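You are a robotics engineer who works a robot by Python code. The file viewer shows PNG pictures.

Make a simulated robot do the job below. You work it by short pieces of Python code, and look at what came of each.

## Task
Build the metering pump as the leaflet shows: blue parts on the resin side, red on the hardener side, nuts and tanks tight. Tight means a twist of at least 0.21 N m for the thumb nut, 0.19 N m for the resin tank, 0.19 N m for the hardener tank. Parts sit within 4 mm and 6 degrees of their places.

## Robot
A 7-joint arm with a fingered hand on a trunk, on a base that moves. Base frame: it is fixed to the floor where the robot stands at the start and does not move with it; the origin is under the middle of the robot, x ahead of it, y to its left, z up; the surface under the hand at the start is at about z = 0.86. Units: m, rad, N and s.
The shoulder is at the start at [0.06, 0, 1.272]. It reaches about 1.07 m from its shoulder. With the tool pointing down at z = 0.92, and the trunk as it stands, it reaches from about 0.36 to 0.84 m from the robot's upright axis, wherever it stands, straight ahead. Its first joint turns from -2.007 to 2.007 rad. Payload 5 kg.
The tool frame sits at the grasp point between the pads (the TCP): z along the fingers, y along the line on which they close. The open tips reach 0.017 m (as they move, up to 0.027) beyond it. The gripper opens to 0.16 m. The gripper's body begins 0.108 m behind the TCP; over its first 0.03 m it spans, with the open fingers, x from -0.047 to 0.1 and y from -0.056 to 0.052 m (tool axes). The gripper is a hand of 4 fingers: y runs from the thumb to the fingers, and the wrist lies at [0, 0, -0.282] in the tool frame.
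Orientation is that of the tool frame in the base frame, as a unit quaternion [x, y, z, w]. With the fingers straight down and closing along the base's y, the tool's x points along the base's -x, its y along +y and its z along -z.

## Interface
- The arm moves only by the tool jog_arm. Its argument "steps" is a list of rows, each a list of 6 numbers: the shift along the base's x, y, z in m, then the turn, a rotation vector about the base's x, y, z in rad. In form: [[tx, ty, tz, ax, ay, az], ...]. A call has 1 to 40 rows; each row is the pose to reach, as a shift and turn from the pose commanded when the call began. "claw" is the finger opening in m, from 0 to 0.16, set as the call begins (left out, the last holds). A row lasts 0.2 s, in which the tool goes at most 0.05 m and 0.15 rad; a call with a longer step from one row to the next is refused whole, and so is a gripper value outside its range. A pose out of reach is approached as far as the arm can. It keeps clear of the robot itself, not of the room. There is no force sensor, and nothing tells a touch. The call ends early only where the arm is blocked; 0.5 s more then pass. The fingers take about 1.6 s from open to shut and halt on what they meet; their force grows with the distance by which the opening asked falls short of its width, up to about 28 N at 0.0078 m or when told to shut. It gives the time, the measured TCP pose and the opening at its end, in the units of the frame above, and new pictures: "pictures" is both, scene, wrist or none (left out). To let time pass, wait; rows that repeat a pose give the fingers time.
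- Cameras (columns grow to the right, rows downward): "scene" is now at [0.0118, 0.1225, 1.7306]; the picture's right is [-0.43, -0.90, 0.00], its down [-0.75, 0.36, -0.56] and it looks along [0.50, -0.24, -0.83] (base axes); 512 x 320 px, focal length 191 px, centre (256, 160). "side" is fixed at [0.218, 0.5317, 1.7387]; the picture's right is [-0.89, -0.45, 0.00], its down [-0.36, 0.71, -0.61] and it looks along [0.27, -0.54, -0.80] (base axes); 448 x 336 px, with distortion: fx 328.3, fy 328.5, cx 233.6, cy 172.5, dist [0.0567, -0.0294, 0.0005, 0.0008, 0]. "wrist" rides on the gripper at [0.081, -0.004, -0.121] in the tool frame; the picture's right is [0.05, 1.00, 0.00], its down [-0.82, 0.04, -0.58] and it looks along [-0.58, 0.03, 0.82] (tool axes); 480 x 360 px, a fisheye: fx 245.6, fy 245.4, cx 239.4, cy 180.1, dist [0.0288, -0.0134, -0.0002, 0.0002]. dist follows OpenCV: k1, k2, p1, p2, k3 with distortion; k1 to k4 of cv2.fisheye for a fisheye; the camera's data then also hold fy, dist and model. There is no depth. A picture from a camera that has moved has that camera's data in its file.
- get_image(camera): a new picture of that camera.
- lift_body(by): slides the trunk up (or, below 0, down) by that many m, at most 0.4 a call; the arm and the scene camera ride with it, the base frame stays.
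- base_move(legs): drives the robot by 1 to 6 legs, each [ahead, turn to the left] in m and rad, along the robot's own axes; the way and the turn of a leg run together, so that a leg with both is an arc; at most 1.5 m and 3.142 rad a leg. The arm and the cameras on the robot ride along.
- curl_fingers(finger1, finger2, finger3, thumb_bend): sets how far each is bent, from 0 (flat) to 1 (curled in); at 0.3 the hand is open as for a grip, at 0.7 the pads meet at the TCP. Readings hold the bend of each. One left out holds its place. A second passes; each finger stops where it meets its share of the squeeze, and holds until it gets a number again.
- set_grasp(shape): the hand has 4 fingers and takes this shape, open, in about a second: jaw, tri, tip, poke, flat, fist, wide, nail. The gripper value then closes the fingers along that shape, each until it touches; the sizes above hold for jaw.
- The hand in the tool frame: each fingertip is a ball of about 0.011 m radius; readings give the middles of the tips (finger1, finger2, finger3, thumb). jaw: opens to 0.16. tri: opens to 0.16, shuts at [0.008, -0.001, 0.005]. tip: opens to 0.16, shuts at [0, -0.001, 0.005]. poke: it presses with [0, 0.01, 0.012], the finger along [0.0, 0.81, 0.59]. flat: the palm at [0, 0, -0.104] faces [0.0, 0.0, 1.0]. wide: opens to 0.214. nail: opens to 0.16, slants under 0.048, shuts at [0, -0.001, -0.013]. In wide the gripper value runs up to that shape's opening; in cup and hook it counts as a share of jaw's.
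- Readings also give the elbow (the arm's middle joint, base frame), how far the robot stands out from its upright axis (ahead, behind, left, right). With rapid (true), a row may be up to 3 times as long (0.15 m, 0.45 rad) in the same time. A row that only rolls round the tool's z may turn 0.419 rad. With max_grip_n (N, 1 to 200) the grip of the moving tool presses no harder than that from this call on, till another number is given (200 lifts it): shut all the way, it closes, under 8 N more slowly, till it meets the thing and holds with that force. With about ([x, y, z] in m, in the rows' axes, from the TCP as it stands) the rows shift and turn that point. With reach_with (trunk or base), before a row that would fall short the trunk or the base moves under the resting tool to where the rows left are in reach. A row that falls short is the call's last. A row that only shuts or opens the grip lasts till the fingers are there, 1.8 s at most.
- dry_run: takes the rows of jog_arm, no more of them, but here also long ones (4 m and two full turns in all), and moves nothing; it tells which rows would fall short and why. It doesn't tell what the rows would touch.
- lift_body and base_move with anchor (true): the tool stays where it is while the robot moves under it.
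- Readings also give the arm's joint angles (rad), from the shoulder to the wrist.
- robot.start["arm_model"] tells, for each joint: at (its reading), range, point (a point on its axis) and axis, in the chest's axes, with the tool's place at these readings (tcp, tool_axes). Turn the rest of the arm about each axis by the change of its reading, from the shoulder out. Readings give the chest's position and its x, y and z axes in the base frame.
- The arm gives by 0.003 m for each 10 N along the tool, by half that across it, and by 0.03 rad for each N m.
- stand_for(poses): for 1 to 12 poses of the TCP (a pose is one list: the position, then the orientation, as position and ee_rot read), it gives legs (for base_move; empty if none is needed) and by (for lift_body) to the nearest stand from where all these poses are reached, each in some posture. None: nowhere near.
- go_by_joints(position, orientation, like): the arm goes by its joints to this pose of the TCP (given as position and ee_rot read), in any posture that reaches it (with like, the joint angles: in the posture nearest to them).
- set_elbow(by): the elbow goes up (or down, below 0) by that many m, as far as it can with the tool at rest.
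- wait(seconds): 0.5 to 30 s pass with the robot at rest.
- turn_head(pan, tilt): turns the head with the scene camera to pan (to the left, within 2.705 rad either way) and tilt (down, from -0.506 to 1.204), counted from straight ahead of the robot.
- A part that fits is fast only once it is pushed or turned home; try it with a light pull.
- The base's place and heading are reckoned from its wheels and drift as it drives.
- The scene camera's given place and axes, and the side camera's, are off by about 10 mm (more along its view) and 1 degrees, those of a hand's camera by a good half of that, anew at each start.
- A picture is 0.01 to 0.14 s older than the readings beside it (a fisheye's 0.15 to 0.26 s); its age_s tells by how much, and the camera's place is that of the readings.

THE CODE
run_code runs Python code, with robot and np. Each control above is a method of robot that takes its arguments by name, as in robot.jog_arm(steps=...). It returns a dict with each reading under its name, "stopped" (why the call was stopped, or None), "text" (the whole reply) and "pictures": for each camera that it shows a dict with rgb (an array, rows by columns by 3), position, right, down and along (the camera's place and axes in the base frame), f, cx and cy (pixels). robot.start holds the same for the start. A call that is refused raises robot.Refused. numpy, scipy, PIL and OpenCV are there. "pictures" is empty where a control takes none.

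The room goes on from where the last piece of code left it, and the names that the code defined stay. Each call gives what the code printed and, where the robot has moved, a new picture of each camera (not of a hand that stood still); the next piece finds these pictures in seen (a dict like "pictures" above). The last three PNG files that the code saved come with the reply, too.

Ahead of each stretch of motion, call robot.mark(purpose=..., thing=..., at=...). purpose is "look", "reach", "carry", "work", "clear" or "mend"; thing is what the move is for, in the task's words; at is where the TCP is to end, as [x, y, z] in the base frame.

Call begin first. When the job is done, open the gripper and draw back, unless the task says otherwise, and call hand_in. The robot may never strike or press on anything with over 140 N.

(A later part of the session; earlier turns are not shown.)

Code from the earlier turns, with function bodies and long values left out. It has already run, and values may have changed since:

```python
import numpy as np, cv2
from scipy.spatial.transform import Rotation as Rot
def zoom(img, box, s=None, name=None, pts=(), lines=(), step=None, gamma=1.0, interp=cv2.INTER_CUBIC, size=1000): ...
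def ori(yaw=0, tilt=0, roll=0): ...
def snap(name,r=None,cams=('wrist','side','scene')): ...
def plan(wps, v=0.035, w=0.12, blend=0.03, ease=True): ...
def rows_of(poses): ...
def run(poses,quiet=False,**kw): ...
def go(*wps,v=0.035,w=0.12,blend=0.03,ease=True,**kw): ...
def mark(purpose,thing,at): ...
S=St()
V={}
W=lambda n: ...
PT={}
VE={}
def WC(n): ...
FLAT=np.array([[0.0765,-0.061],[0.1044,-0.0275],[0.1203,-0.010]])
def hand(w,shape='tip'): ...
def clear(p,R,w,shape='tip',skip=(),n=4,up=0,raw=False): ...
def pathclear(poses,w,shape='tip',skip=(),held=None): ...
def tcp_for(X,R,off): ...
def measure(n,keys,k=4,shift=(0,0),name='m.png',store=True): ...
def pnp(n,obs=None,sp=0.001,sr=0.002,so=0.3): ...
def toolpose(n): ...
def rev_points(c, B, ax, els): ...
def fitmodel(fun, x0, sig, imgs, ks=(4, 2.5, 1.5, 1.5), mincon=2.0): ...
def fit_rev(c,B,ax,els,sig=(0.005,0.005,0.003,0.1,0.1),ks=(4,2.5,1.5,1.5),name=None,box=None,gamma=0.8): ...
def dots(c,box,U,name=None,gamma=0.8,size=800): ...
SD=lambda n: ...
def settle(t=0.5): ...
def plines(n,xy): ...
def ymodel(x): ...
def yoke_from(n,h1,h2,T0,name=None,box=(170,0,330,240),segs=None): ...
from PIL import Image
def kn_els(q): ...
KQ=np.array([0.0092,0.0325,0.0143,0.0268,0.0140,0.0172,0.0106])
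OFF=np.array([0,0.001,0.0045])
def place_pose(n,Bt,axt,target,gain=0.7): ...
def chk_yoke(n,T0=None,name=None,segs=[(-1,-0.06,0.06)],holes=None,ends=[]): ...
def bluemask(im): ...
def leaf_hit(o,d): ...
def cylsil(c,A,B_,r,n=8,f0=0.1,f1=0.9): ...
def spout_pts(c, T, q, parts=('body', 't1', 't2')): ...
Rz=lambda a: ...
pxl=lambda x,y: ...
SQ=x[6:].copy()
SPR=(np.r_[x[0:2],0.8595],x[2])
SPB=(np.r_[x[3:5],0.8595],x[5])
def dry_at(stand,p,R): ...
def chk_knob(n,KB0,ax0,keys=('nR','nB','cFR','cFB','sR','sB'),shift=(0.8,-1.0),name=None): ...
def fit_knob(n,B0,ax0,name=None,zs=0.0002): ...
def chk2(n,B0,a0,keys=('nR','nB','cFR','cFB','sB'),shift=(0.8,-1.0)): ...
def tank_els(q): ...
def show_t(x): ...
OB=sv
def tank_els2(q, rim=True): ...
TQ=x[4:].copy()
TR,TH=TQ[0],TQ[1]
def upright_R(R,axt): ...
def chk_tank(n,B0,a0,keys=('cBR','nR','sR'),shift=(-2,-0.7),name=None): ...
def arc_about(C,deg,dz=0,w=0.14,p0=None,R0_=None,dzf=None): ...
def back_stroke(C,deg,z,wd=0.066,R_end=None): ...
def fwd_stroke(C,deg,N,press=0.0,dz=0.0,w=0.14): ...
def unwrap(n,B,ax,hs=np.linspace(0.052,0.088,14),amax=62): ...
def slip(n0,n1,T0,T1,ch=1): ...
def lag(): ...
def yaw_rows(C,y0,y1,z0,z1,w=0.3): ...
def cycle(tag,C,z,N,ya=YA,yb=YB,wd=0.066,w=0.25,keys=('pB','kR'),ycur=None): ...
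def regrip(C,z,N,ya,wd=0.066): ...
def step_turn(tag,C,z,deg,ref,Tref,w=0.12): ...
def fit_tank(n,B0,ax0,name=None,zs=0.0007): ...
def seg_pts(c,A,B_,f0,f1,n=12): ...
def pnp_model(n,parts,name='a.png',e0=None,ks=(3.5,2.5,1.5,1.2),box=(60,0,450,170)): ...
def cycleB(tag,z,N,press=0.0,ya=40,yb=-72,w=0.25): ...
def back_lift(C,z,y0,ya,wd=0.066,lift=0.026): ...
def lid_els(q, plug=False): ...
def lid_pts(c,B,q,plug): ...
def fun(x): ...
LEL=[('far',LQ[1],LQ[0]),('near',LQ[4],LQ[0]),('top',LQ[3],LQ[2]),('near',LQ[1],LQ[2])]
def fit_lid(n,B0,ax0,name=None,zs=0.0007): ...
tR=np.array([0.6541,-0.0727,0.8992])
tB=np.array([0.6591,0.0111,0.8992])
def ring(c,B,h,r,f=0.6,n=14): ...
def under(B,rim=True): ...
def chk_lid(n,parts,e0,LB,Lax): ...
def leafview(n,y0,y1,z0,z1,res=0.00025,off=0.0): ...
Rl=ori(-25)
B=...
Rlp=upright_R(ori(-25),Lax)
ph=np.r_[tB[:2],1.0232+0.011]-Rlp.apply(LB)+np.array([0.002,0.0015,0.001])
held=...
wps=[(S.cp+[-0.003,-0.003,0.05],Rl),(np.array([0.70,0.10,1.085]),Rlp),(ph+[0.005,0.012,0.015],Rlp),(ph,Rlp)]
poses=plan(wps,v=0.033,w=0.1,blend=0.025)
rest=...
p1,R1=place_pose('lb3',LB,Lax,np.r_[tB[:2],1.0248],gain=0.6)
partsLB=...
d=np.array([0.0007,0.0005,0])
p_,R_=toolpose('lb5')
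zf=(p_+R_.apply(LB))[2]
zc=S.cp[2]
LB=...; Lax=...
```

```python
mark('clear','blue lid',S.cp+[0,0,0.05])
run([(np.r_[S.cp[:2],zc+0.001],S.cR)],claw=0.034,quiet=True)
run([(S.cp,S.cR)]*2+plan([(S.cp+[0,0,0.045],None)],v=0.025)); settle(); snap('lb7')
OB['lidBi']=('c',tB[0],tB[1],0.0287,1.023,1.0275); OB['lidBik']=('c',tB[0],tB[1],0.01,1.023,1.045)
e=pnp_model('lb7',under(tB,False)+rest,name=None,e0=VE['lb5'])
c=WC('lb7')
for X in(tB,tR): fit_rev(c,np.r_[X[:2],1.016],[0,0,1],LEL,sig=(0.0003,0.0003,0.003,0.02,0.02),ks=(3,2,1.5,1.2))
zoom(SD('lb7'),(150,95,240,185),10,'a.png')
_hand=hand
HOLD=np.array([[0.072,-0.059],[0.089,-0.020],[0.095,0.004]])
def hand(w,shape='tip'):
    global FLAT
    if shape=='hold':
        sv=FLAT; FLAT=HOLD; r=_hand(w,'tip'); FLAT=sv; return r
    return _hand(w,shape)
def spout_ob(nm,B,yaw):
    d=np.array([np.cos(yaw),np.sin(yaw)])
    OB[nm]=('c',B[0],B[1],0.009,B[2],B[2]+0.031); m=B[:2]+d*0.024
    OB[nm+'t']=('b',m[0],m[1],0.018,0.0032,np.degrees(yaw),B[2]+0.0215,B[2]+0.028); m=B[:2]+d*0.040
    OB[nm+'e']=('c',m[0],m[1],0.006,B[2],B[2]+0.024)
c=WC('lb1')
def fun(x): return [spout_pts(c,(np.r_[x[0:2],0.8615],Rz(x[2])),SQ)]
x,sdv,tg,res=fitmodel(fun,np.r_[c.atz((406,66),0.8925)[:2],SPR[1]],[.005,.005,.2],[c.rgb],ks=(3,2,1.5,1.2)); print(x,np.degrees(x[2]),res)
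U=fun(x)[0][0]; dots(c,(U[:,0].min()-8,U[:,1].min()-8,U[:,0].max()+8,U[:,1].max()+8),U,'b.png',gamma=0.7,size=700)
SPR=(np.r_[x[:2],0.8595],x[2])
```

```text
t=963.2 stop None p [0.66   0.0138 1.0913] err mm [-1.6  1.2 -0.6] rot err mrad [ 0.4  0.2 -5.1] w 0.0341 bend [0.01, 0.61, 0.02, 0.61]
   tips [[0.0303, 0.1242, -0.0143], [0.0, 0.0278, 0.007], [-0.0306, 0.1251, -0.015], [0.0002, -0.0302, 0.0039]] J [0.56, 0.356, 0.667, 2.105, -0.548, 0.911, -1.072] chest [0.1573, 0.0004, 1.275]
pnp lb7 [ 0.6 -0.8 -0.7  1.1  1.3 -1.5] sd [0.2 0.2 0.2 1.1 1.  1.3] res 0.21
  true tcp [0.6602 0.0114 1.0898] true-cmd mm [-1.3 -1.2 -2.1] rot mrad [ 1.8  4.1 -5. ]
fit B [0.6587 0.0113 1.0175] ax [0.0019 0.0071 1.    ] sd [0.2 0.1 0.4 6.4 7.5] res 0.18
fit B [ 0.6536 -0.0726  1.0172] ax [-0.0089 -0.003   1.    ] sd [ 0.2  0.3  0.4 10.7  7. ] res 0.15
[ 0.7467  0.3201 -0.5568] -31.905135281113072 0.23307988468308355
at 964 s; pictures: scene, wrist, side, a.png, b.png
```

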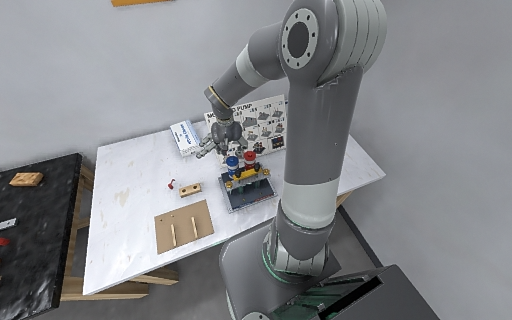

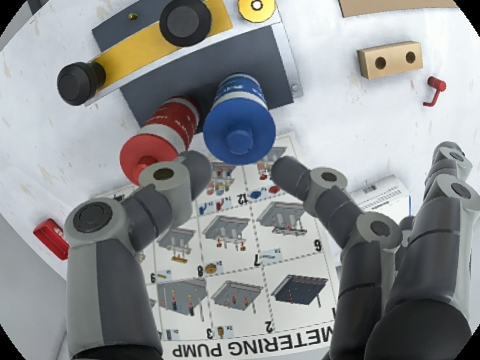

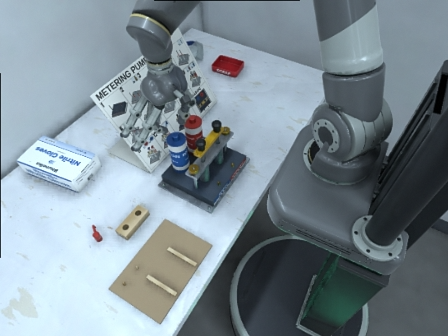

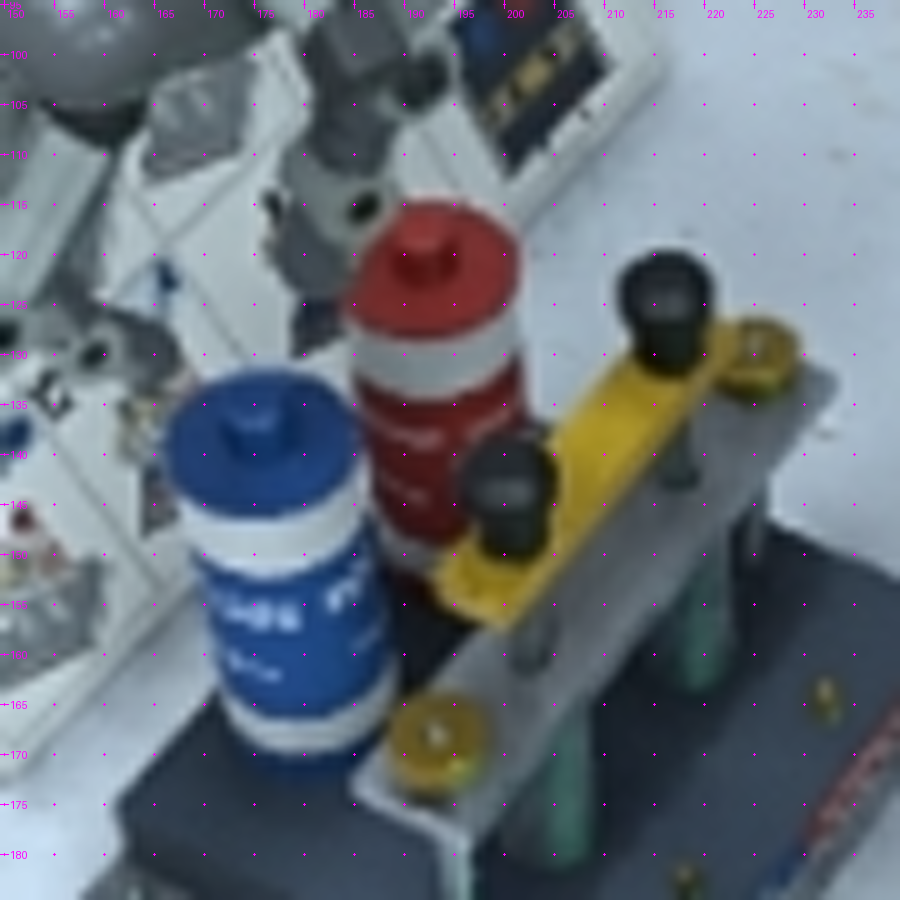

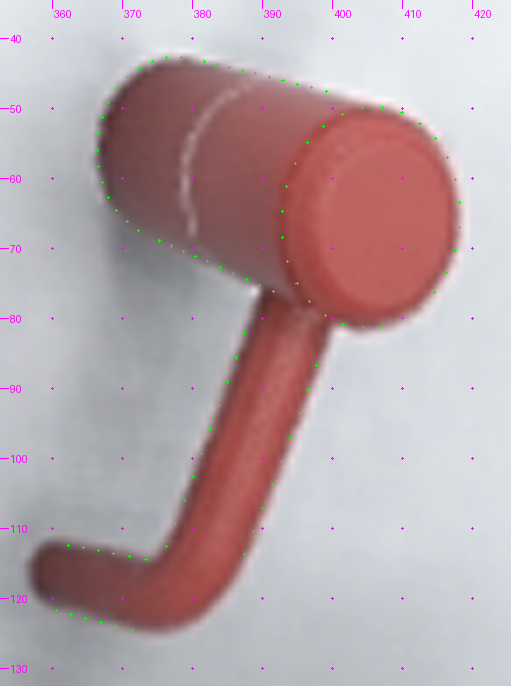

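```python
import inspect
for k,v in OB.items(): print(k,[round(x,4) if isinstance(x,(float,np.floating)) else x for x in v])
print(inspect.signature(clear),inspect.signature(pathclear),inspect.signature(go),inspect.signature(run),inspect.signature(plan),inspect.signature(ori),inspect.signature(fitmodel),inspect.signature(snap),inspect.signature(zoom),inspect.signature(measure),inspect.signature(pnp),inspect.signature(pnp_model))
print('HOLD',HOLD,'FLAT',FLAT)
print(SQ,SPR,SPB)
from PIL import Image
for c in ['scene','side','wrist']:
    r=robot.get_image(camera=c); im=r['pictures'][c]['rgb']
    Image.fromarray(im).resize((im.shape[1]*2,im.shape[0]*2),Image.LANCZOS).save(f'/tmp/now_{c}.png')
```

```text
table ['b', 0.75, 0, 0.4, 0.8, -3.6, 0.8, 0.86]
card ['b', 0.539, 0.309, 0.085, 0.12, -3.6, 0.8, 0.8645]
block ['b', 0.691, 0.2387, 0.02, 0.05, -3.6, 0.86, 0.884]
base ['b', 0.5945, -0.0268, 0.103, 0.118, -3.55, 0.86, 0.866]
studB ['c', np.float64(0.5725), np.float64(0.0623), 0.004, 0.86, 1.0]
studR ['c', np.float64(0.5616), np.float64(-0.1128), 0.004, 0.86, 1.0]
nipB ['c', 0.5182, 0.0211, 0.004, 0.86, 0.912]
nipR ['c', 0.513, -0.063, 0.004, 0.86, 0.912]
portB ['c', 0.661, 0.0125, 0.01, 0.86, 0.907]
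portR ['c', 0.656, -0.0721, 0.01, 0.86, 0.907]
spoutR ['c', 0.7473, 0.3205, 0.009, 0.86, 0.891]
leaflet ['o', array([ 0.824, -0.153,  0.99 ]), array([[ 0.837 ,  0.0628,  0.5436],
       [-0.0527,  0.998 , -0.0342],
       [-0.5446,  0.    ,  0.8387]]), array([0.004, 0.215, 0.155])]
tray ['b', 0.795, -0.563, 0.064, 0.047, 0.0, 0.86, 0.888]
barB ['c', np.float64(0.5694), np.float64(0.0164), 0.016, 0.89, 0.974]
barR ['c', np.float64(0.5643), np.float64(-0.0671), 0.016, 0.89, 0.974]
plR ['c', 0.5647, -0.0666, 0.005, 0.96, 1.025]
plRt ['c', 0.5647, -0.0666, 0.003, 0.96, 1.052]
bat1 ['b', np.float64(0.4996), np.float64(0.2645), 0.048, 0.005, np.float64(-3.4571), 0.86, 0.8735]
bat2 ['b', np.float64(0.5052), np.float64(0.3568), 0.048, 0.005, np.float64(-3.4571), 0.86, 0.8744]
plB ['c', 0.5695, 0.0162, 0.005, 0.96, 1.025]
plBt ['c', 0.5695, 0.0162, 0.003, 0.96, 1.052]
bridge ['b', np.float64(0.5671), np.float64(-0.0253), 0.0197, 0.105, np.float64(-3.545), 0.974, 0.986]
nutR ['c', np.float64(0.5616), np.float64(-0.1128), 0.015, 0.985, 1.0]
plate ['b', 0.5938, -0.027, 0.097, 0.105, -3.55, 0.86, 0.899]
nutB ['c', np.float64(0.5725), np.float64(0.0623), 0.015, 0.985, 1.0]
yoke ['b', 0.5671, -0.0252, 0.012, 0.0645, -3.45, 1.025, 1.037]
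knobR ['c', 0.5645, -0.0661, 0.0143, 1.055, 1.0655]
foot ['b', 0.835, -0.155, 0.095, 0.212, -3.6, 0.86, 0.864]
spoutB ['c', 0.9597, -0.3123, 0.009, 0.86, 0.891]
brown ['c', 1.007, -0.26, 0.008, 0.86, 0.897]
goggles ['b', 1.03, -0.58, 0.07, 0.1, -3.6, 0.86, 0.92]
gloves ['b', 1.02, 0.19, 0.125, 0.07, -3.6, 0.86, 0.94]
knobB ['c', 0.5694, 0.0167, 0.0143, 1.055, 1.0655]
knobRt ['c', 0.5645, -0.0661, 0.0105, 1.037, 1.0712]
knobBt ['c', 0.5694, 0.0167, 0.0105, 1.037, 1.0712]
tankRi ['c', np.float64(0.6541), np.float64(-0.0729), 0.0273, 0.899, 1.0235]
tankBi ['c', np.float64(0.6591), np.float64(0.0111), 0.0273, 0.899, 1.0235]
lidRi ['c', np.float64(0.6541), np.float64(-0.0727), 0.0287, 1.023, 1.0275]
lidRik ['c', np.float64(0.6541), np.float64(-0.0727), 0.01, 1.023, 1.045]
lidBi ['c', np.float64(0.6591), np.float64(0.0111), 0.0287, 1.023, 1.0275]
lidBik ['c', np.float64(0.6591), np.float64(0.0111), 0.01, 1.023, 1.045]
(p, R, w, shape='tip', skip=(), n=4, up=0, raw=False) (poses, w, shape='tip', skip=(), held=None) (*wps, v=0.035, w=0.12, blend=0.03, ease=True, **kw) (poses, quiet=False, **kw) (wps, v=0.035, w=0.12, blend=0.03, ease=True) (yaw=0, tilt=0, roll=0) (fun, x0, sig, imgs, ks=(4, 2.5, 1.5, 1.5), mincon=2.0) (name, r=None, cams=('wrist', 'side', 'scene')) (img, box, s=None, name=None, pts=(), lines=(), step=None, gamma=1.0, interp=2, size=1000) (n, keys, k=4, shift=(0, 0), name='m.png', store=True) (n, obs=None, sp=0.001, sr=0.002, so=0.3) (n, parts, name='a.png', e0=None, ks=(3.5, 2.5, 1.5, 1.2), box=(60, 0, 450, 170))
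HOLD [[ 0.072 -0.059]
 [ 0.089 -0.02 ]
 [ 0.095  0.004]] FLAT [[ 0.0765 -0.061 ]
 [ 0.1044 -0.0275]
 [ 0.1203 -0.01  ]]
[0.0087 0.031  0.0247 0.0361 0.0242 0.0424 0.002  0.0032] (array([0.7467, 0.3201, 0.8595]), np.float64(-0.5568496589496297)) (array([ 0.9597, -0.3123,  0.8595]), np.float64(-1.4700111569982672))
at 964 s; pictures: now_scene.png, now_side.png, now_wrist.png
```

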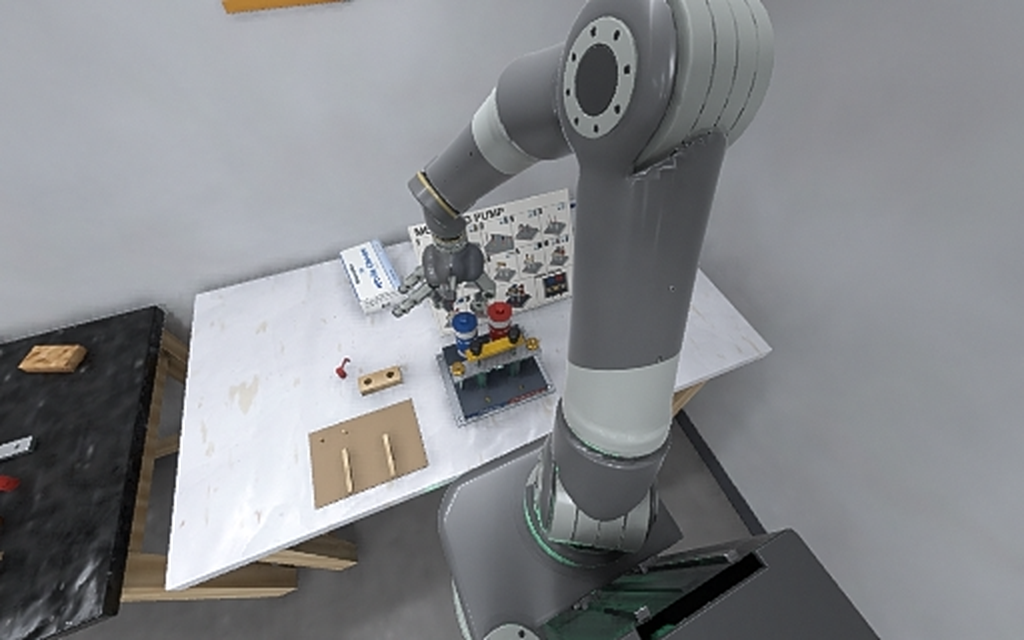

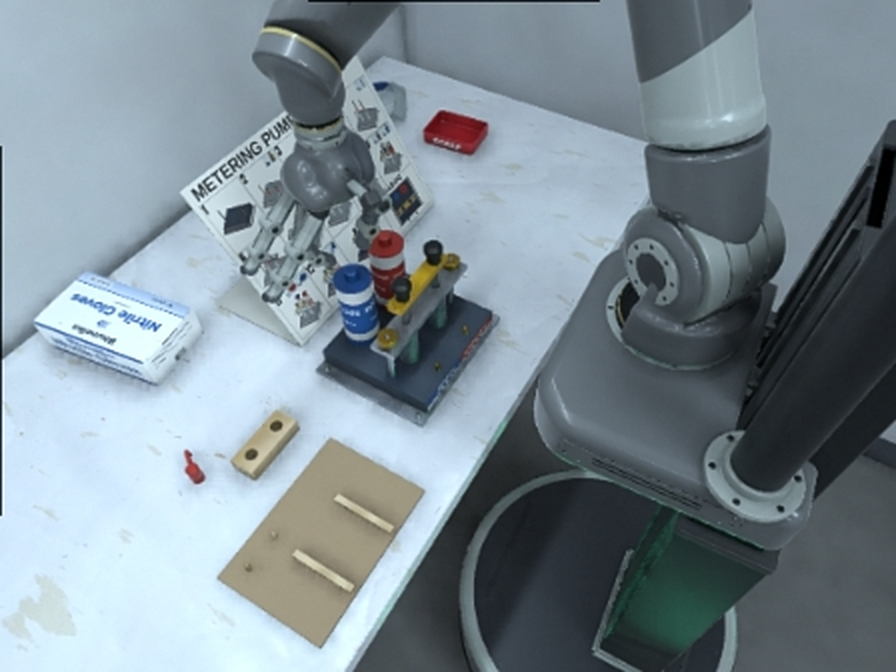

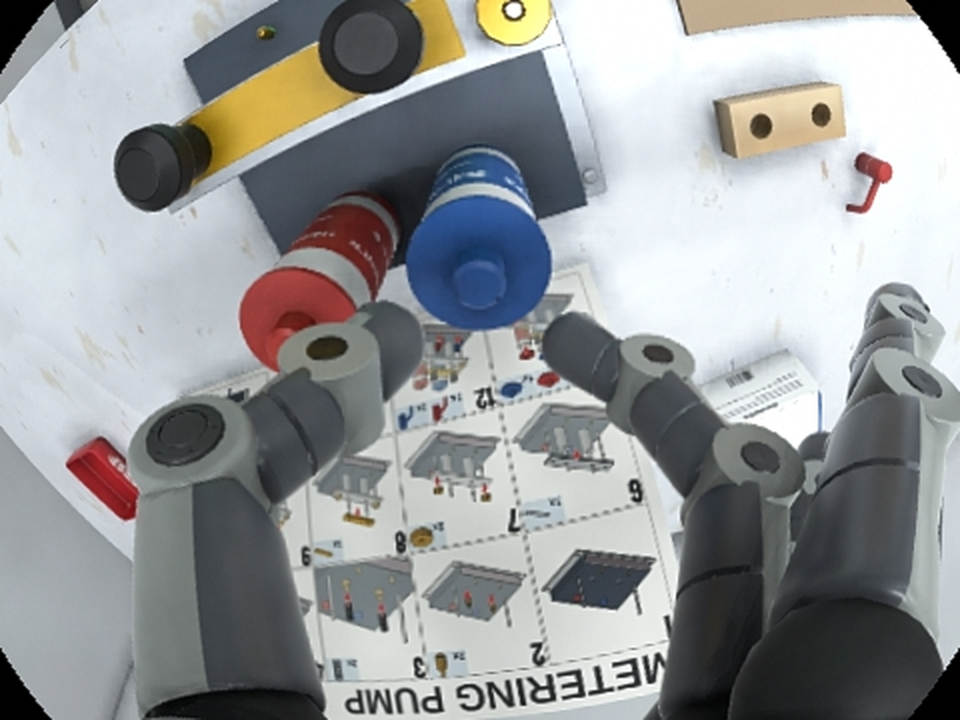

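```python
print(S.r['text'][-900:])
k=list(V.keys()); print(len(k),k[-12:]); print(V[k[-1]].keys())
r=clear(S.cp,S.cR,0.03,n=3); print(r); r=clear(S.cp,S.cR,0.03,n=3,raw=True); print(r)
OB['nipB']=('c',0.5166,0.0198,0.004,0.86,0.9125); OB['nipR']=('c',0.5113,-0.0637,0.004,0.86,0.9125)
```

```text
clock: 963.8
position: [0.6599, 0.0139, 1.0911]
ee_rot: [0.219, 0.976, 0.0, -0.004]
width: 0.0341
shape: tip
bend: [0.01, 0.61, 0.02, 0.61]
fingertips: [[0.0303, 0.1242, -0.0143], [0.0, 0.0278, 0.007], [-0.0306, 0.1251, -0.015], [0.0002, -0.0302, 0.0039]]
joint angles: [0.559, 0.356, 0.667, 2.105, -0.548, 0.913, -1.07]
elbow: [0.3695, -0.067, 1.6281]
trunk travel left (down, up): [-0.884, 0.106]
robot x, y, heading: [0.1577, 0.0012, 0.001]
stands out: [0.599, 0.302, 0.345, 0.345]
chest position: [0.1572, 0.0004, 1.275]
chest axes: [[1.0, -0.0009, -0.0001], [0.0009, 1.0, 0.0], [0.0001, 0.0, 1.0]]
head pan, tilt: [-0.443, 0.979]
325 ['lr9', 'lr10', 'lr11', 'lr12', 'lb0', 'lb1', 'lb2', 'lb3', 'lb4', 'lb5', 'lb6', 'lb7']
dict_keys(['pics', 'p', 'R', 'r', 'cp', 'cR'])
lidBik/th_tip 33 lidBi/th_tip 47 tankBi/th_tip 51
0.03328457850990135
at 964 s; pictures: none, as the robot has not moved
```

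```python
nRp=np.array([0.5113,-0.0637,0.899]); nBp=np.array([0.5166,0.0198,0.899]); FR=np.radians(176.45)
OBs=dict(OB)
for k in ['spoutR','spoutB']: OB.pop(k,None)
spout_ob('sRi',nRp,FR)
HP=0.0225
def both(p,R,skip=()):
    a=min(clear(p+[0,0,dz],R,0.016,'hold',skip=skip,raw=True) for dz in (0,0.01,0.02))
    b=clear(p,R,0.028,'tip',skip=skip,raw=True)
    return a,b
print('style1 blue at nB, red installed')
for off in (0,-15,-25,15,25,35):
    for t in (-30,-40,-50):
        R=ori(-183.55+off,t); p=tcp_for(nBp+[0,0,HP],R,OFF)
        print(off,t,'|',clear(p,R,0.016,'hold',skip=('nipB',),n=3),'|',clear(p,R,0.028,'tip',skip=('nipB',),n=2))
```

```text
style1 blue at nB, red installed
0 -30 | sRit/f3 -10 sRie/f3_tip -10 plate/f3_tip 2 | sRit/f3 5 sRie/f3 6
0 -40 | sRie/f3 -13 sRit/f3 -11 plate/f3_tip -3 | sRie/f3 2 sRit/f3 2
0 -50 | sRie/f3 -14 sRit/f3 -10 plate/f3_tip -8 | sRie/f3 -1 sRit/f3 1
-15 -30 | sRie/f3_tip -7 sRi/f1_tip -2 sRit/f3_tip 2 | plate/th_tip 10 sRie/f3_tip 12
-15 -40 | sRie/f3_tip -10 sRi/f1_tip 1 sRit/f3_tip 3 | plate/th_tip 10 sRie/f3_tip 11
-15 -50 | sRie/f3_tip -11 sRi/f1_tip 5 sRit/f3_tip 5 | plate/th_tip 10 sRie/f3_tip 11
-25 -30 | sRi/f1_tip 3 sRit/f1_tip 3 sRie/f3_tip 9 | plate/th_tip 10 knobB/cam 12
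-25 -40 | sRit/f1_tip 6 sRie/f3_tip 6 sRi/f1_tip 7 | plate/th_tip 10 barB/th_tip 20
-25 -50 | sRie/f3_tip 2 sRit/f1_tip 8 plate/th_tip 10 | plate/th_tip 10 barB/th_tip 20
15 -30 | barR/f1_tip -23 sRi/f3_tip -6 bridge/f1 -5 | bridge/f1 -7 barR/f1 -6
15 -40 | barR/f1_tip -20 plate/f3_tip -7 sRi/f3_tip -7 | bridge/f1 -2 barR/f1_tip 0
15 -50 | barR/f1_tip -16 plate/f3_tip -11 sRit/f3 -9 | plate/f3_tip -2 sRit/f3 -0
25 -30 | barR/f1_tip -18 bridge/f1 -13 sRi/f3 -8 | barR/f1 -21 bridge/f1 -17
25 -40 | barR/f1_tip -19 sRi/f3 -9 bridge/f1 -8 | barR/f1 -16 bridge/f1 -12
25 -50 | barR/f1_tip -21 plate/f3_tip -11 sRi/f3 -9 | barR/f1_tip -10 bridge/f1 -6
35 -30 | bridge/f1 -18 barR/f1 -8 plate/f3_tip -3 | bridge/f1 -17 barR/f1 -16
35 -40 | bridge/f1 -15 barR/f1 -12 sRi/f3 -7 | barR/f1 -19 bridge/f1 -16
35 -50 | barR/f1 -15 bridge/f1 -11 plate/f3_tip -11 | barR/f1 -20 bridge/f1 -14
at 964 s; pictures: none, as the robot has not moved
```

```python
AM=robot.start['arm_model']; print(AM)
print('style2')
for nm,Pn,sk in (('blue',nBp,('nipB',)),):
  for off in (0,-15,15):
    for t in (25,30,35,40):
        R=ori(-3.55+off,t); p=tcp_for(Pn+[0,0,HP],R,OFF)
        print(nm,off,t,'|',clear(p,R,0.016,'hold',skip=sk,n=3),'|',clear(p,R,0.028,'tip',skip=sk,n=3))
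SPBp=np.array([0.9607,-0.311,0.8595])
for off in (0,-15,-25):
    for t in (25,30,35):
        R=ori(95.7+off,t); p=tcp_for(SPBp+[0,0,HP],R,OFF)
        print('pick',off,t,'|',clear(p,R,0.016,'hold',n=3),'|',clear(p,R,0.028,'tip',n=3))
for off in (0,-30):
    for t in (-30,-40):
        R=ori(-84.3+off,t); p=tcp_for(SPBp+[0,0,HP],R,OFF)
        print('pick s1',off,t,'|',clear(p,R,0.016,'hold',n=3),'|',clear(p,R,0.028,'tip',n=3))
```

```text
{'at': [1.27217, 0.19356, 0.56531, 1.87675, -0.47962, 1.30062, -2.59688], 'range': [[-1.95477, 1.95477], [-0.31416, 2.70526], [-2.56563, 2.56563], [0.03491, 2.56563], [-2.86234, 2.86234], [-2.86234, 2.86234], [-3.00197, 3.00197]], 'point': [[0.06, 0.0, -0.0999], [0.06, 0.0, 0.0001], [0.0665, -0.0213, 0.114], [0.1117, -0.0962, 0.3733], [0.2114, -0.1798, 0.3517], [0.3995, -0.3267, 0.2313], [0.3995, -0.3267, 0.1613]], 'axis': [[0.0, 0.0, -1.0], [0.9558, 0.2941, 0.0], [0.0566, -0.1839, 0.9813], [0.6524, 0.7508, 0.1031], [0.7036, -0.5496, -0.4504], [0.7407, 0.4483, -0.5004], [-0.0003, -0.0002, -1.0]], 'slides': [False, False, False, False, False, False, False], 'tcp': [0.3994, -0.3268, -0.0504], 'tool_axes': [[-1.0, 0.0004, 0.0003], [0.0004, 1.0, -0.0002], [-0.0003, -0.0002, -1.0]]}
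style2
blue 0 25 | plate/th_tip 10 bridge/f3 17 sRi/th 27 | plate/th_tip 10 bridge/f3 23 sRi/th 24
blue 0 30 | plate/th_tip 10 bridge/f3 21 sRi/th 27 | plate/th_tip 10 sRi/th 24 sRit/th 27
blue 0 35 | plate/th_tip 10 bridge/f3 24 sRi/th 27 | plate/th_tip 10 sRi/th 24 sRit/th 26
blue 0 40 | plate/th_tip 10 sRit/th 26 bridge/f3 27 | plate/th_tip 10 sRit/th 24 sRi/th 24
blue -15 25 | bridge/f3 -0 plate/th_tip 10 nutB/f3 11 | bridge/f3 5 plate/th_tip 10 nutB/f3 16
blue -15 30 | bridge/f3 3 plate/th_tip 10 nutB/f3 16 | bridge/f3 10 plate/th_tip 10 nutB/f3 21
blue -15 35 | bridge/f3 7 plate/th_tip 10 nutB/f3 20 | plate/th_tip 10 bridge/f3 15 barB/f2_tip 25
blue -15 40 | bridge/f3 10 plate/th_tip 10 nutB/f3 24 | plate/th_tip 10 bridge/f3 19 barB/f2_tip 25
blue 15 25 | plate/th_tip 10 sRi/th 23 barB/th_tip 23 | plate/th_tip 10 sRi/th 20 bridge/th 24
blue 15 30 | plate/th_tip 10 sRi/th 22 barB/th_tip 23 | plate/th_tip 10 sRi/th 19 sRit/th 25
blue 15 35 | plate/th_tip 10 sRi/th 20 barB/th_tip 24 | plate/th_tip 10 sRi/th 17 sRit/th 23
blue 15 40 | plate/th_tip 10 sRi/th 19 sRit/th 22 | plate/th_tip 10 sRi/th 16 sRit/th 20
pick 0 25 | foot/f1_tip -5 table/f1_tip -1 brown/th_tip 34 | foot/f1_tip 8 table/th_tip 9 brown/th_tip 30
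pick 0 30 | foot/f1_tip -7 table/f1_tip -3 goggles/cam 22 | foot/f1_tip 5 table/f1_tip 9 goggles/cam 22
pick 0 35 | foot/f1_tip -9 table/f1_tip -5 goggles/cam 9 | foot/f1_tip 2 table/f1_tip 6 goggles/cam 9
pick -15 25 | foot/f1_tip -5 table/f1_tip -1 brown/th_tip 39 | foot/f1_tip 8 table/th_tip 9 brown/th_tip 38
pick -15 30 | foot/f1_tip -7 table/f1_tip -3 goggles/cam 28 | foot/f1_tip 5 table/f1_tip 9 goggles/cam 28
pick -15 35 | foot/f1_tip -9 table/f1_tip -5 goggles/cam 18 | foot/f1_tip 2 table/f1_tip 6 goggles/cam 18
pick -25 25 | foot/f1_tip -5 table/f1_tip -1 leaflet/palm 38 | foot/f1_tip 8 table/th_tip 9 leaflet/palm 38
pick -25 30 | foot/f1_tip -7 table/f1_tip -3 leaflet/palm 36 | foot/f1_tip 5 table/f1_tip 9 leaflet/palm 36
pick -25 35 | foot/f1_tip -9 table/f1_tip -5 leaflet/palm 36 | foot/f1_tip 2 table/f1_tip 6 leaflet/palm 36
pick s1 0 -30 | table/f3_tip -3 foot/th_tip 13 brown/f1_tip 29 | foot/th_tip 9 table/f3_tip 9 brown/f2_tip 35
pick s1 0 -40 | table/f3_tip -7 foot/th_tip 13 brown/f1_tip 31 | table/f3_tip 3 foot/th_tip 9 brown/f2_tip 35
pick s1 -30 -30 | table/f3_tip -3 foot/th_tip 14 leaflet/palm 33 | table/f3_tip 9 foot/th_tip 9 leaflet/palm 33
pick s1 -30 -40 | table/f3_tip -7 foot/th_tip 14 leaflet/palm 31 | table/f3_tip 3 foot/th_tip 9 leaflet/palm 31
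at 964 s; pictures: none, as the robot has not moved
```

```python
from scipy.optimize import least_squares
q0=np.array(AM['at']); PT=np.array(AM['point']); AX=np.array(AM['axis']); AX/=np.linalg.norm(AX,axis=1)[:,None]; RG=np.array(AM['range'])
T0=np.array(AM['tcp']); R0a=Rot.from_matrix(np.array(AM['tool_axes']).T)
def fk(q):
    p=T0.copy(); R=R0a; e=PT[3].copy()
    for j in range(6,-1,-1):
        dR=Rot.from_rotvec(AX[j]*(q[j]-q0[j])); p=PT[j]+dR.apply(p-PT[j]); R=dR*R
        if j<3: e=PT[j]+dR.apply(e-PT[j])
    return p,R,e
qn=np.array(S.r['joint_angles']) if 'joint_angles' in S.r else None
print([k for k in S.r.keys()])
p,R,e=fk(qn); print(p+[0.1572,0.0004,1.275],e+[0.1572,0,1.275])
def ikq(p,R,chest,qs,q3):
    def f(q):
        a,b,e=fk(q); return np.r_[(a+chest-p)*10,(b*R.inv()).as_rotvec(),(q[2]-q3)*0.05]
    s=least_squares(f,qs); return s.x,np.linalg.norm(s.fun[:6]),fk(s.x)[2]+chest
A=np.array([0.158,0,1.275]); B=np.array([0.16,-0.33,1.275])
SPRp=SPR[0]
cases=[('redpick',SPRp,ori(-31.9,-30),A),('redplace',nRp,ori(-183.55,-30),B),('bluepick0',SPBp,ori(95.7,20),B),('bluepick15',SPBp,ori(110.7,20),B),('blueplace',nBp,ori(-3.55,20),B),('blueplace15',nBp,ori(11.45,20),B)]
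for nm,P,R,ch in cases:
    p=tcp_for(P+[0,0,HP],R,OFF)
    for q3 in (0,0.65,-0.65):
        az=np.arctan2(p[1]-ch[1],p[0]-ch[0]-0.06)
        q,er,e=ikq(p,R,ch,np.array([-az+q3,0.7,q3,1.5,0,1.0,0]),q3); q=(q+np.pi)%(2*np.pi)-np.pi
        print(nm,q3,np.round(np.degrees(q)),round(er,4),e.round(2))
```

```text
['stopped', 'text', 'clock', 'position', 'ee_rot', 'width', 'shape', 'bend', 'fingertips', 'joint angles', 'elbow', 'trunk travel left (down, up)', 'robot x, y, heading', 'stands out', 'chest position', 'chest axes', 'head pan, tilt', 'pictures']
Traceback (most recent call last):
  File "code330", line 12, in <module>
    p,R,e=fk(qn); print(p+[0.1572,0.0004,1.275],e+[0.1572,0,1.275])
          ~~^^^^
  File "code330", line 7, in fk
    dR=Rot.from_rotvec(AX[j]*(q[j]-q0[j])); p=PT[j]+dR.apply(p-PT[j]); R=dR*R
                              ~^^^
TypeError: 'NoneType' object is not subscriptable
at 964 s; pictures: none, as the robot has not moved
```

```python
qn=np.array(S.r['joint angles'])
p,R,e=fk(qn); print(p+[0.1572,0.0004,1.275],e+[0.1572,0,1.275])
def ikq(p,R,chest,qs,q3):
    def f(q):
        a,b,e=fk(q); return np.r_[(a+chest-p)*10,(b*R.inv()).as_rotvec(),(q[2]-q3)*0.05]
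    s=least_squares(f,qs); return s.x,np.linalg.norm(s.fun[:6]),fk(s.x)[2]+chest
CA=np.array([0.158,0,1.275]); CB=np.array([0.16,-0.33,1.275])
SPRp=SPR[0]
cases=[('redpick',SPRp,ori(-31.9,-30),CA),('redplace',nRp,ori(-183.55,-30),CB),('bluepick0',SPBp,ori(95.7,20),CB),('bluepick15',SPBp,ori(110.7,20),CB),('blueplace',nBp,ori(-3.55,20),CB),('blueplace15',nBp,ori(11.45,20),CB)]
for nm,P,R,ch in cases:
    p=tcp_for(P+[0,0,HP],R,OFF)
    for q3 in (0,0.65,-0.65):
        az=np.arctan2(p[1]-ch[1],p[0]-ch[0]-0.06)
        q,er,e=ikq(p,R,ch,np.array([-az+q3,0.7,q3,1.5,0,1.0,0]),q3); q=(q+np.pi)%(2*np.pi)-np.pi
        print(nm,q3,np.round(np.degrees(q)),round(er,4),e.round(2))
```

```text
[0.6595 0.0134 1.0913] [ 0.3691 -0.0663  1.6269]
redpick 0 [-21.  71.   0.  62.   2.  81. -75.] 0.0 [0.57 0.13 1.37]
redpick 0.65 [ -2.  77.  37.  62. -37.  79. -54.] 0.0 [0.6  0.04 1.33]
redpick -0.65 [-39.  77. -37.  62.  31.  98. -95.] 0.0 [0.53 0.22 1.33]
redplace 0 [-62.  37.   0. 142.  76. -34.  96.] 0.0 [ 0.34 -0.1   1.56]
redplace 0.65 [-24.  45.  37. 142.  86. -62.  90.] 0.0 [ 0.48 -0.19  1.52]
redplace -0.65 [-99.  45. -37. 142.  26. -10. 145.] 0.0 [ 0.2  -0.03  1.52]
bluepick0 0 [  6.  81.   0.  36.  -2.  81. 136.] 0.0 [ 0.61 -0.37  1.3 ]
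bluepick0 0.65 [ 17.  85.  37.  36. -42.  80. 149.] 0.0 [ 0.6  -0.42  1.28]
bluepick0 -0.65 [ -5.  85. -37.  36.  33.  90. 124.] 0.0 [ 0.61 -0.32  1.28]
bluepick15 0 [  5.  93.  -0.  12. -13. 101. 120.] 0.0179 [ 0.6  -0.37  1.21]
bluepick15 0.65 [  9.  94.  37.  12. -51. 101. 123.] 0.0179 [ 0.6  -0.37  1.21]
bluepick15 -0.65 [  2.  94. -37.  12.  23. 104. 115.] 0.0179 [ 0.6  -0.37  1.21]
blueplace 0 [-61.  37.   0. 128. -77.  22.  38.] 0.0 [ 0.35 -0.1   1.56]
blueplace 0.65 [ -27.   45.   37.  128. -103.   49.   38.] 0.0 [ 0.47 -0.18  1.53]
blueplace -0.65 [-95.  45. -37. 128.  39.  11. -62.] 0.0 [ 0.22 -0.03  1.53]
blueplace15 0 [-59.  36.   0. 131. -98.  17.  45.] 0.0 [ 0.36 -0.11  1.56]
blueplace15 0.65 [ -24.   44.   37.  131. -111.   43.   32.] 0.0 [ 0.48 -0.19  1.53]
blueplace15 -0.65 [ -93.   44.  -37.  131.   90.   10. -129.] 0.0 [ 0.23 -0.04  1.53]
at 964 s; pictures: none, as the robot has not moved
```

```python
def sim(seq,qs,q3=0.65,pr=True):
    # seq: list of (p rel. stand A frame, yaw, tilt)
    q=qs.copy(); out=[]
    for a,b in zip(seq[:-1],seq[1:]):
        n=int(max(abs(b[1]-a[1])/8,np.linalg.norm(np.array(b[0])-a[0])/0.04,3))+1; Q=[]
        for i in range(1,n+1):
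            f=i/n; p=np.array(a[0])*(1-f)+np.array(b[0])*f; R=ori(a[1]*(1-f)+b[1]*f,a[2]*(1-f)+b[2]*f)
            q,er,e=ikq(p,R,CA,q,q3); Q.append(np.r_[np.degrees(q),er*100])
        Q=np.array(Q)
        if pr: print(np.round(b[0],2),b[1],b[2],'end',Q[-1,:7].round(0),'J5',Q[:,4].min().round(),Q[:,4].max().round(),'J6',Q[:,5].min().round(),'J7',Q[:,6].min().round(),Q[:,6].max().round(),'err',Q[:,7].max().round(1))
    return q
sh=np.array([0,0.33,0]); zz=lambda P,z:np.array([P[0],P[1],z])
cur=(S.cp,-25,0)
rp=[cur,(zz(SPRp,1.0),-31.9,-30),(zz(SPRp,0.886),-31.9,-30),(zz(SPRp,1.0),-31.9,-30)]
for yw in (-183.55,176.45):
    print('red style1',yw)
    sim(rp+[(zz(nRp+sh,1.12)-[0.01,0,0],yw,-30),(zz(nRp+sh,0.925),yw,-30)],qn)
for y0,yw in ((-211.9,-3.55),(148.1,-3.55)):
    print('red style2',y0)
    sim([cur,(zz(SPRp,1.0),y0,20),(zz(SPRp,0.886),y0,20),(zz(SPRp,1.0),y0,20),(zz(nRp+sh,1.12)-[0.01,0,0],yw,20),(zz(nRp+sh,0.925),yw,20)],qn)
```

```text
red style1 -183.55
[0.75 0.32 1.  ] -31.9 -30 end [ -1.  65.  37.  67. -34.  86. -55.] J5 -34.0 -32.0 J6 55.0 J7 -59.0 -52.0 err 0.0
[0.75 0.32 0.89] -31.9 -30 end [ -2.  77.  37.  62. -37.  79. -53.] J5 -37.0 -35.0 J6 79.0 J7 -54.0 -53.0 err 0.0
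[0.75 0.32 1.  ] -31.9 -30 end [ -1.  65.  37.  67. -34.  86. -55.] J5 -36.0 -34.0 J6 80.0 J7 -55.0 -53.0 err 0.0
[0.5  0.27 1.12] -183.55 -30 end [-26.   2.  37. 143. 136. -41.  33.] J5 -28.0 136.0 J6 -41.0 J7 -46.0 33.0 err 0.0
[0.51 0.27 0.92] -183.55 -30 end [-24.  45.  37. 141.  85. -62.  89.] J5 85.0 122.0 J6 -62.0 J7 47.0 89.0 err 0.0
red style1 176.45
[0.75 0.32 1.  ] -31.9 -30 end [ -1.  65.  37.  67. -34.  86. -55.] J5 -34.0 -32.0 J6 55.0 J7 -59.0 -52.0 err 0.0
[0.75 0.32 0.89] -31.9 -30 end [ -2.  77.  37.  62. -37.  79. -53.] J5 -37.0 -35.0 J6 79.0 J7 -54.0 -53.0 err 0.0
[0.75 0.32 1.  ] -31.9 -30 end [ -1.  65.  37.  67. -34.  86. -55.] J5 -36.0 -34.0 J6 80.0 J7 -55.0 -53.0 err 0.0
[0.5  0.27 1.12] 176.45 -30 end [ -26.    2.   37.  143.  -65.   41. -169.] J5 -71.0 -38.0 J6 41.0 J7 -169.0 -62.0 err 0.0
[0.51 0.27 0.92] 176.45 -30 end [ -24.   45.   37.  141. -128.   62. -124.] J5 -128.0 -80.0 J6 41.0 J7 -154.0 -124.0 err 0.0
red style2 -211.9
[0.75 0.32 1.  ] -211.9 20 end [ -2.  59.  37.  75. -37.  76. 136.] J5 -53.0 -32.0 J6 50.0 J7 -51.0 136.0 err 0.0
[0.75 0.32 0.89] -211.9 20 end [ -3.  71.  37.  72. -41.  68. 139.] J5 -41.0 -38.0 J6 68.0 J7 137.0 139.0 err 0.0
[0.75 0.32 1.  ] -211.9 20 end [ -2.  59.  37.  75. -37.  76. 136.] J5 -40.0 -37.0 J6 69.0 J7 136.0 138.0 err 0.0
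[0.5  0.27 1.12] -3.55 20 end [-19.   2.  37. 139. -44.  39. -14.] J5 -60.0 -39.0 J6 39.0 J7 -14.0 128.0 err 0.0
[0.51 0.27 0.92] -3.55 20 end [ -18.   41.   37.  139. -114.   46.   47.] J5 -114.0 -56.0 J6 35.0 J7 1.0 47.0 err 0.0
red style2 148.1
[0.75 0.32 1.  ] 148.1 20 end [  -2.   59.   37.   75.  -37.   76. -224.] J5 -37.0 -27.0 J6 39.0 J7 -224.0 -66.0 err 0.0
[0.75 0.32 0.89] 148.1 20 end [  -3.   71.   37.   72.  -41.   68. -221.] J5 -41.0 -38.0 J6 68.0 J7 -223.0 -221.0 err 0.0
[0.75 0.32 1.  ] 148.1 20 end [  -2.   59.   37.   75.  -37.   76. -224.] J5 -40.0 -37.0 J6 69.0 J7 -224.0 -222.0 err 0.0
[0.5  0.27 1.12] -3.55 20 end [-19.   2.  37. 139. -44.  39. -14.] J5 -44.0 -8.0 J6 18.0 J7 -215.0 -14.0 err 0.0
[0.51 0.27 0.92] -3.55 20 end [ -18.   41.   37.  139. -114.   46.   47.] J5 -114.0 -56.0 J6 35.0 J7 1.0 47.0 err 0.0
at 964 s; pictures: none, as the robot has not moved
```

```python
def dry_seq(seq,step=40):
    rows=[]
    for a,b in zip(seq[:-1],seq[1:]):
        n=max(1,int(np.ceil(abs(b[1]-a[1])/step)))
        for i in range(1,n+1):
            f=i/n; rows.append((np.array(a[0])*(1-f)+np.array(b[0])*f,ori(a[1]*(1-f)+b[1]*f,a[2]*(1-f)+b[2]*f)))
    try:
        r=robot.dry_run(steps=rows_of(rows)); print(len(rows),r['text'][:600])
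    except Exception as e: print('refused',e)
red1=rp+[(zz(nRp+sh,1.05)-[0.01,0,0],-183.55,-30),(zz(nRp+sh,0.925),-183.55,-30)]
blue2=[(zz(nRp+sh,1.12),-183.55,-30),(zz(SPBp+sh,1.22),-264.3,20),(zz(SPBp+sh,0.886),-264.3,20),(zz(SPBp+sh,1.22),-264.3,20),(zz(nBp+sh,1.12),-363.55,20),(zz(nBp+sh,0.925),-363.55,20)]
q=sim(red1+blue2,qn)
dry_seq(red1); dry_seq(red1+blue2)
red1b=rp+[(zz(nRp+sh,1.05)-[0.01,0,0],176.45,-30),(zz(nRp+sh,0.925),176.45,-30)]
dry_seq(red1b)
```

```text
[0.75 0.32 1.  ] -31.9 -30 end [ -1.  65.  37.  67. -34.  86. -55.] J5 -34.0 -32.0 J6 55.0 J7 -59.0 -52.0 err 0.0
[0.75 0.32 0.89] -31.9 -30 end [ -2.  77.  37.  62. -37.  79. -53.] J5 -37.0 -35.0 J6 79.0 J7 -54.0 -53.0 err 0.0
[0.75 0.32 1.  ] -31.9 -30 end [ -1.  65.  37.  67. -34.  86. -55.] J5 -36.0 -34.0 J6 80.0 J7 -55.0 -53.0 err 0.0
[0.5  0.27 1.05] -183.55 -30 end [ -27.   16.   37.  145.  269.   43. -143.] J5 -28.0 269.0 J6 4.0 J7 -145.0 -5.0 err 0.0
[0.51 0.27 0.92] -183.55 -30 end [ -24.   45.   37.  141.  232.   62. -124.] J5 232.0 258.0 J6 47.0 J7 -135.0 -124.0 err 0.0
[0.51 0.27 1.12] -183.55 -30 end [ -24.    3.   37.  142.  294.   41. -169.] J5 242.0 294.0 J6 41.0 J7 -169.0 -127.0 err 0.0
[0.96 0.02 1.22] -264.3 20 end [   9.   70.   37.   12.  299.  129. -230.] J5 299.0 319.0 J6 42.0 J7 -230.0 -180.0 err 0.2
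[0.96 0.02 0.89] -264.3 20 end [   2.  105.   37.  -13.  307.  111. -232.] J5 288.0 307.0 J6 111.0 J7 -244.0 -232.0 err 0.0
[0.96 0.02 1.22] -264.3 20 end [   9.   70.   37.   12.  299.  129. -230.] J5 288.0 304.0 J6 117.0 J7 -244.0 -230.0 err 0.2
[0.52 0.35 1.12] -363.55 20 end [-26.  14.  37. 126. 306.  49.  -6.] J5 306.0 349.0 J6 33.0 J7 -204.0 -6.0 err 0.0
[0.52 0.35 0.92] -363.55 20 end [-26.  45.  37. 127. 257.  49.  37.] J5 257.0 297.0 J6 45.0 J7 4.0 37.0 err 0.0
8 would fall short: row 7 (row 7: joint 4 at its end (1 is at the shoulder); short by 0.053 m and 0.541 rad; another posture of the arm reaches the last pose; with reach_with the robot looks for a place from which the rows are in reach)
fingertips at the last pose, as now bent (base frame): [[0.52, 0.14, 0.951], [0.511, 0.237, 0.918], [0.467, 0.143, 0.922], [0.513, 0.295, 0.921]]
18 would fall short: row 7, 10, 17, 18 (row 7: joint 4 at its end (1 is at the shoulder); short by 0.053 m and 0.541 rad; another posture of the arm reaches the last pose; with reach_with the robot looks for a place from which the rows are in reach)
fingertips at the last pose, as now bent (base frame): [[0.49, 0.475, 0.927], [0.519, 0.377, 0.918], [0.546, 0.472, 0.949], [0.514, 0.319, 0.92]]
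10 would fall short: row 9, 10 (row 9: joint 4 at its end (1 is at the shoulder); short by 0.011 m and 1.309 rad; another posture of the arm reaches the last pose; with reach_with the robot looks for a place from which the rows are in reach)
fingertips at the last pose, as now bent (base frame): [[0.52, 0.14, 0.951], [0.511, 0.237, 0.918], [0.467, 0.143, 0.922], [0.513, 0.295, 0.921]]
at 964 s; pictures: scene, wrist, side
```

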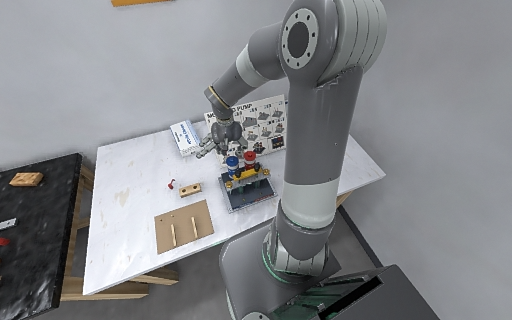

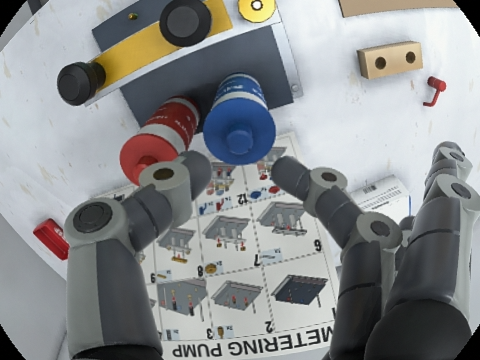

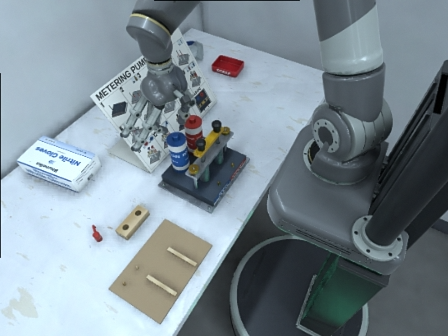

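```python
sv={k:OB.pop(k) for k in ['sRi','sRit','sRie']}
OB['plate_']=OB['plate']
for off in (0,8,15):
    for t in (10,15,20):
        R=ori(-3.55+off,t); p=tcp_for(nRp+[0,0,HP],R,OFF); sk=('nipR','plate','plate_')
        print('red',off,t,'|',clear(p,R,0.016,'hold',skip=sk,n=3),'| up',clear(p+[0,0,0.025],R,0.016,'hold',skip=sk,n=2),'|',clear(p,R,0.028,'tip',skip=sk,n=2))
OB.update(sv)
for off in (0,8,15):
    for t in (10,15,20):
        R=ori(-3.55+off,t); p=tcp_for(nBp+[0,0,HP],R,OFF); sk=('nipB','plate','plate_')
        print('blue',off,t,'|',clear(p,R,0.016,'hold',skip=sk,n=3),'| up',clear(p+[0,0,0.025],R,0.016,'hold',skip=sk,n=2),'|',clear(p,R,0.028,'tip',skip=sk,n=2))
OB.pop('plate_')
for off in (0,8):
    for t in (15,20):
        R=ori(148.1+off,t); p=tcp_for(SPRp+[0,0,HP],R,OFF)
        print('pickR',off,t,'|',clear(p,R,0.016,'hold',n=3),'|',clear(p,R,0.028,'tip',n=3))
        R=ori(95.7+off,t); p=tcp_for(SPBp+[0,0,HP],R,OFF)
        print('pickB',off,t,'|',clear(p,R,0.016,'hold',n=3),'|',clear(p,R,0.028,'tip',n=3),'| up .1',clear(p+[0,0,0.1],R,0.016,'hold',n=2),'| up .2',clear(p+[0,0,0.2],R,0.016,'hold',n=2))
```

```text
red 0 10 | barB/f3_tip -1 bridge/f3 0 knobR/palm 12 | up bridge/f3_tip -3 barB/f3_tip -1 | bridge/f3 0 barB/f3 4
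red 0 15 | barB/f3_tip -0 bridge/f3 4 plB/f3 15 | up bridge/f3_tip -2 barB/f3_tip -0 | bridge/f3 4 barB/f3 9
red 0 20 | barB/f3_tip 1 bridge/f3 8 nipB/f1_tip 16 | up bridge/f3_tip -0 barB/f3_tip 1 | bridge/f3 8 barB/f3 13
red 8 10 | bridge/f3 11 knobR/palm 12 nipB/f3_tip 12 | up bridge/f3_tip 9 knobR/palm 12 | knobR/palm 12 bridge/f3 13
red 8 15 | nipB/f3_tip 13 barB/f3_tip 13 bridge/f3 15 | up bridge/f3_tip 11 barB/f3_tip 13 | bridge/f3 17 barB/f3 22
red 8 20 | barB/f3_tip 14 nipB/f3_tip 15 bridge/f3 19 | up bridge/f3_tip 12 barB/f3_tip 14 | bridge/f3 21 barB/f3 26
red 15 10 | nipB/f3_tip 8 knobR/palm 11 yoke/palm 11 | up knobR/palm 12 bridge/th 13 | bridge/th 11 knobR/palm 11
red 15 15 | nipB/f3_tip 10 bridge/th 16 yoke/palm 21 | up bridge/th 17 nutR/th 22 | bridge/th 16 yoke/palm 21
red 15 20 | nipB/f3_tip 12 bridge/th 21 barR/th_tip 24 | up bridge/th 20 barR/th_tip 24 | bridge/th 20 barR/th_tip 25
blue 0 10 | bridge/f3 4 knobB/palm 11 nutB/f3 13 | up bridge/f3 10 knobB/palm 12 | bridge/f3 7 knobB/palm 11
blue 0 15 | bridge/f3 9 nutB/f3 19 knobB/palm 22 | up bridge/f3 12 nutB/f3 21 | bridge/f3 13 nutB/f3 21
blue 0 20 | bridge/f3 14 nutB/f3 25 sRi/th 27 | up bridge/f3 15 nutB/f3 25 | bridge/f3 18 sRi/th 24
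blue 8 10 | yoke/palm 10 knobB/palm 11 bridge/f3 14 | up knobB/palm 12 knobBt/palm 15 | yoke/palm 10 knobB/palm 11
blue 8 15 | bridge/f3 19 yoke/palm 21 knobB/palm 22 | up bridge/f3 22 knobB/palm 23 | yoke/palm 21 knobB/palm 22
blue 8 20 | bridge/f3 24 sRi/th 25 barB/th_tip 26 | up bridge/th_tip 24 barB/th_tip 26 | sRi/th 22 bridge/th 27
blue 15 10 | yoke/palm 6 knobB/palm 10 bridge/th 12 | up knobB/palm 11 bridge/th 13 | yoke/palm 6 knobB/palm 10
blue 15 15 | bridge/th 16 yoke/palm 16 knobB/palm 21 | up bridge/th 17 knobB/palm 22 | bridge/th 15 yoke/palm 16
blue 15 20 | bridge/th 20 barB/th_tip 23 sRi/th 24 | up bridge/th 19 barB/th_tip 23 | bridge/th 20 sRi/th 21
pickR 0 15 | block/f3_tip -4 table/f1_tip 4 card/f3_tip 47 | block/f1_tip -5 table/th_tip 9 card/f3_tip 48
pickB 0 15 | foot/f1_tip 0 table/f1_tip 4 brown/th_tip 33 | table/th_tip 9 foot/f1_tip 14 brown/th_tip 30 | up .1 leaflet/palm 4 brown/th_tip 84 | up .2 leaflet/f1_tip -14 brown/th_tip 178
pickR 0 20 | block/f3_tip -2 table/f1_tip 2 gloves/cam 37 | block/f1_tip -7 table/th_tip 9 gloves/cam 37
pickB 0 20 | foot/f1_tip -2 table/f1_tip 2 brown/th_tip 34 | table/th_tip 9 foot/f1_tip 11 brown/th_tip 30 | up .1 leaflet/palm 6 brown/th_tip 84 | up .2 leaflet/f1_tip -15 brown/th_tip 178
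pickR 8 15 | block/f3_tip -4 table/f1_tip 4 gloves/cam 45 | block/f3_tip 9 table/th_tip 9 gloves/cam 45
pickB 8 15 | foot/f1_tip 0 table/f1_tip 4 brown/th_tip 30 | table/th_tip 9 foot/f1_tip 14 brown/th_tip 26 | up .1 leaflet/palm 5 brown/th_tip 83 | up .2 leaflet/f1 -16 brown/th_tip 178
pickR 8 20 | block/f3_tip -2 table/f1_tip 2 gloves/cam 32 | table/th_tip 9 block/f1_tip 10 gloves/cam 32
pickB 8 20 | foot/f1_tip -2 table/f1_tip 2 brown/th_tip 31 | table/th_tip 9 foot/f1_tip 11 brown/th_tip 27 | up .1 leaflet/palm 9 brown/th_tip 83 | up .2 leaflet/f1 -13 brown/th_tip 178
at 964 s; pictures: none, as the robot has not moved
```

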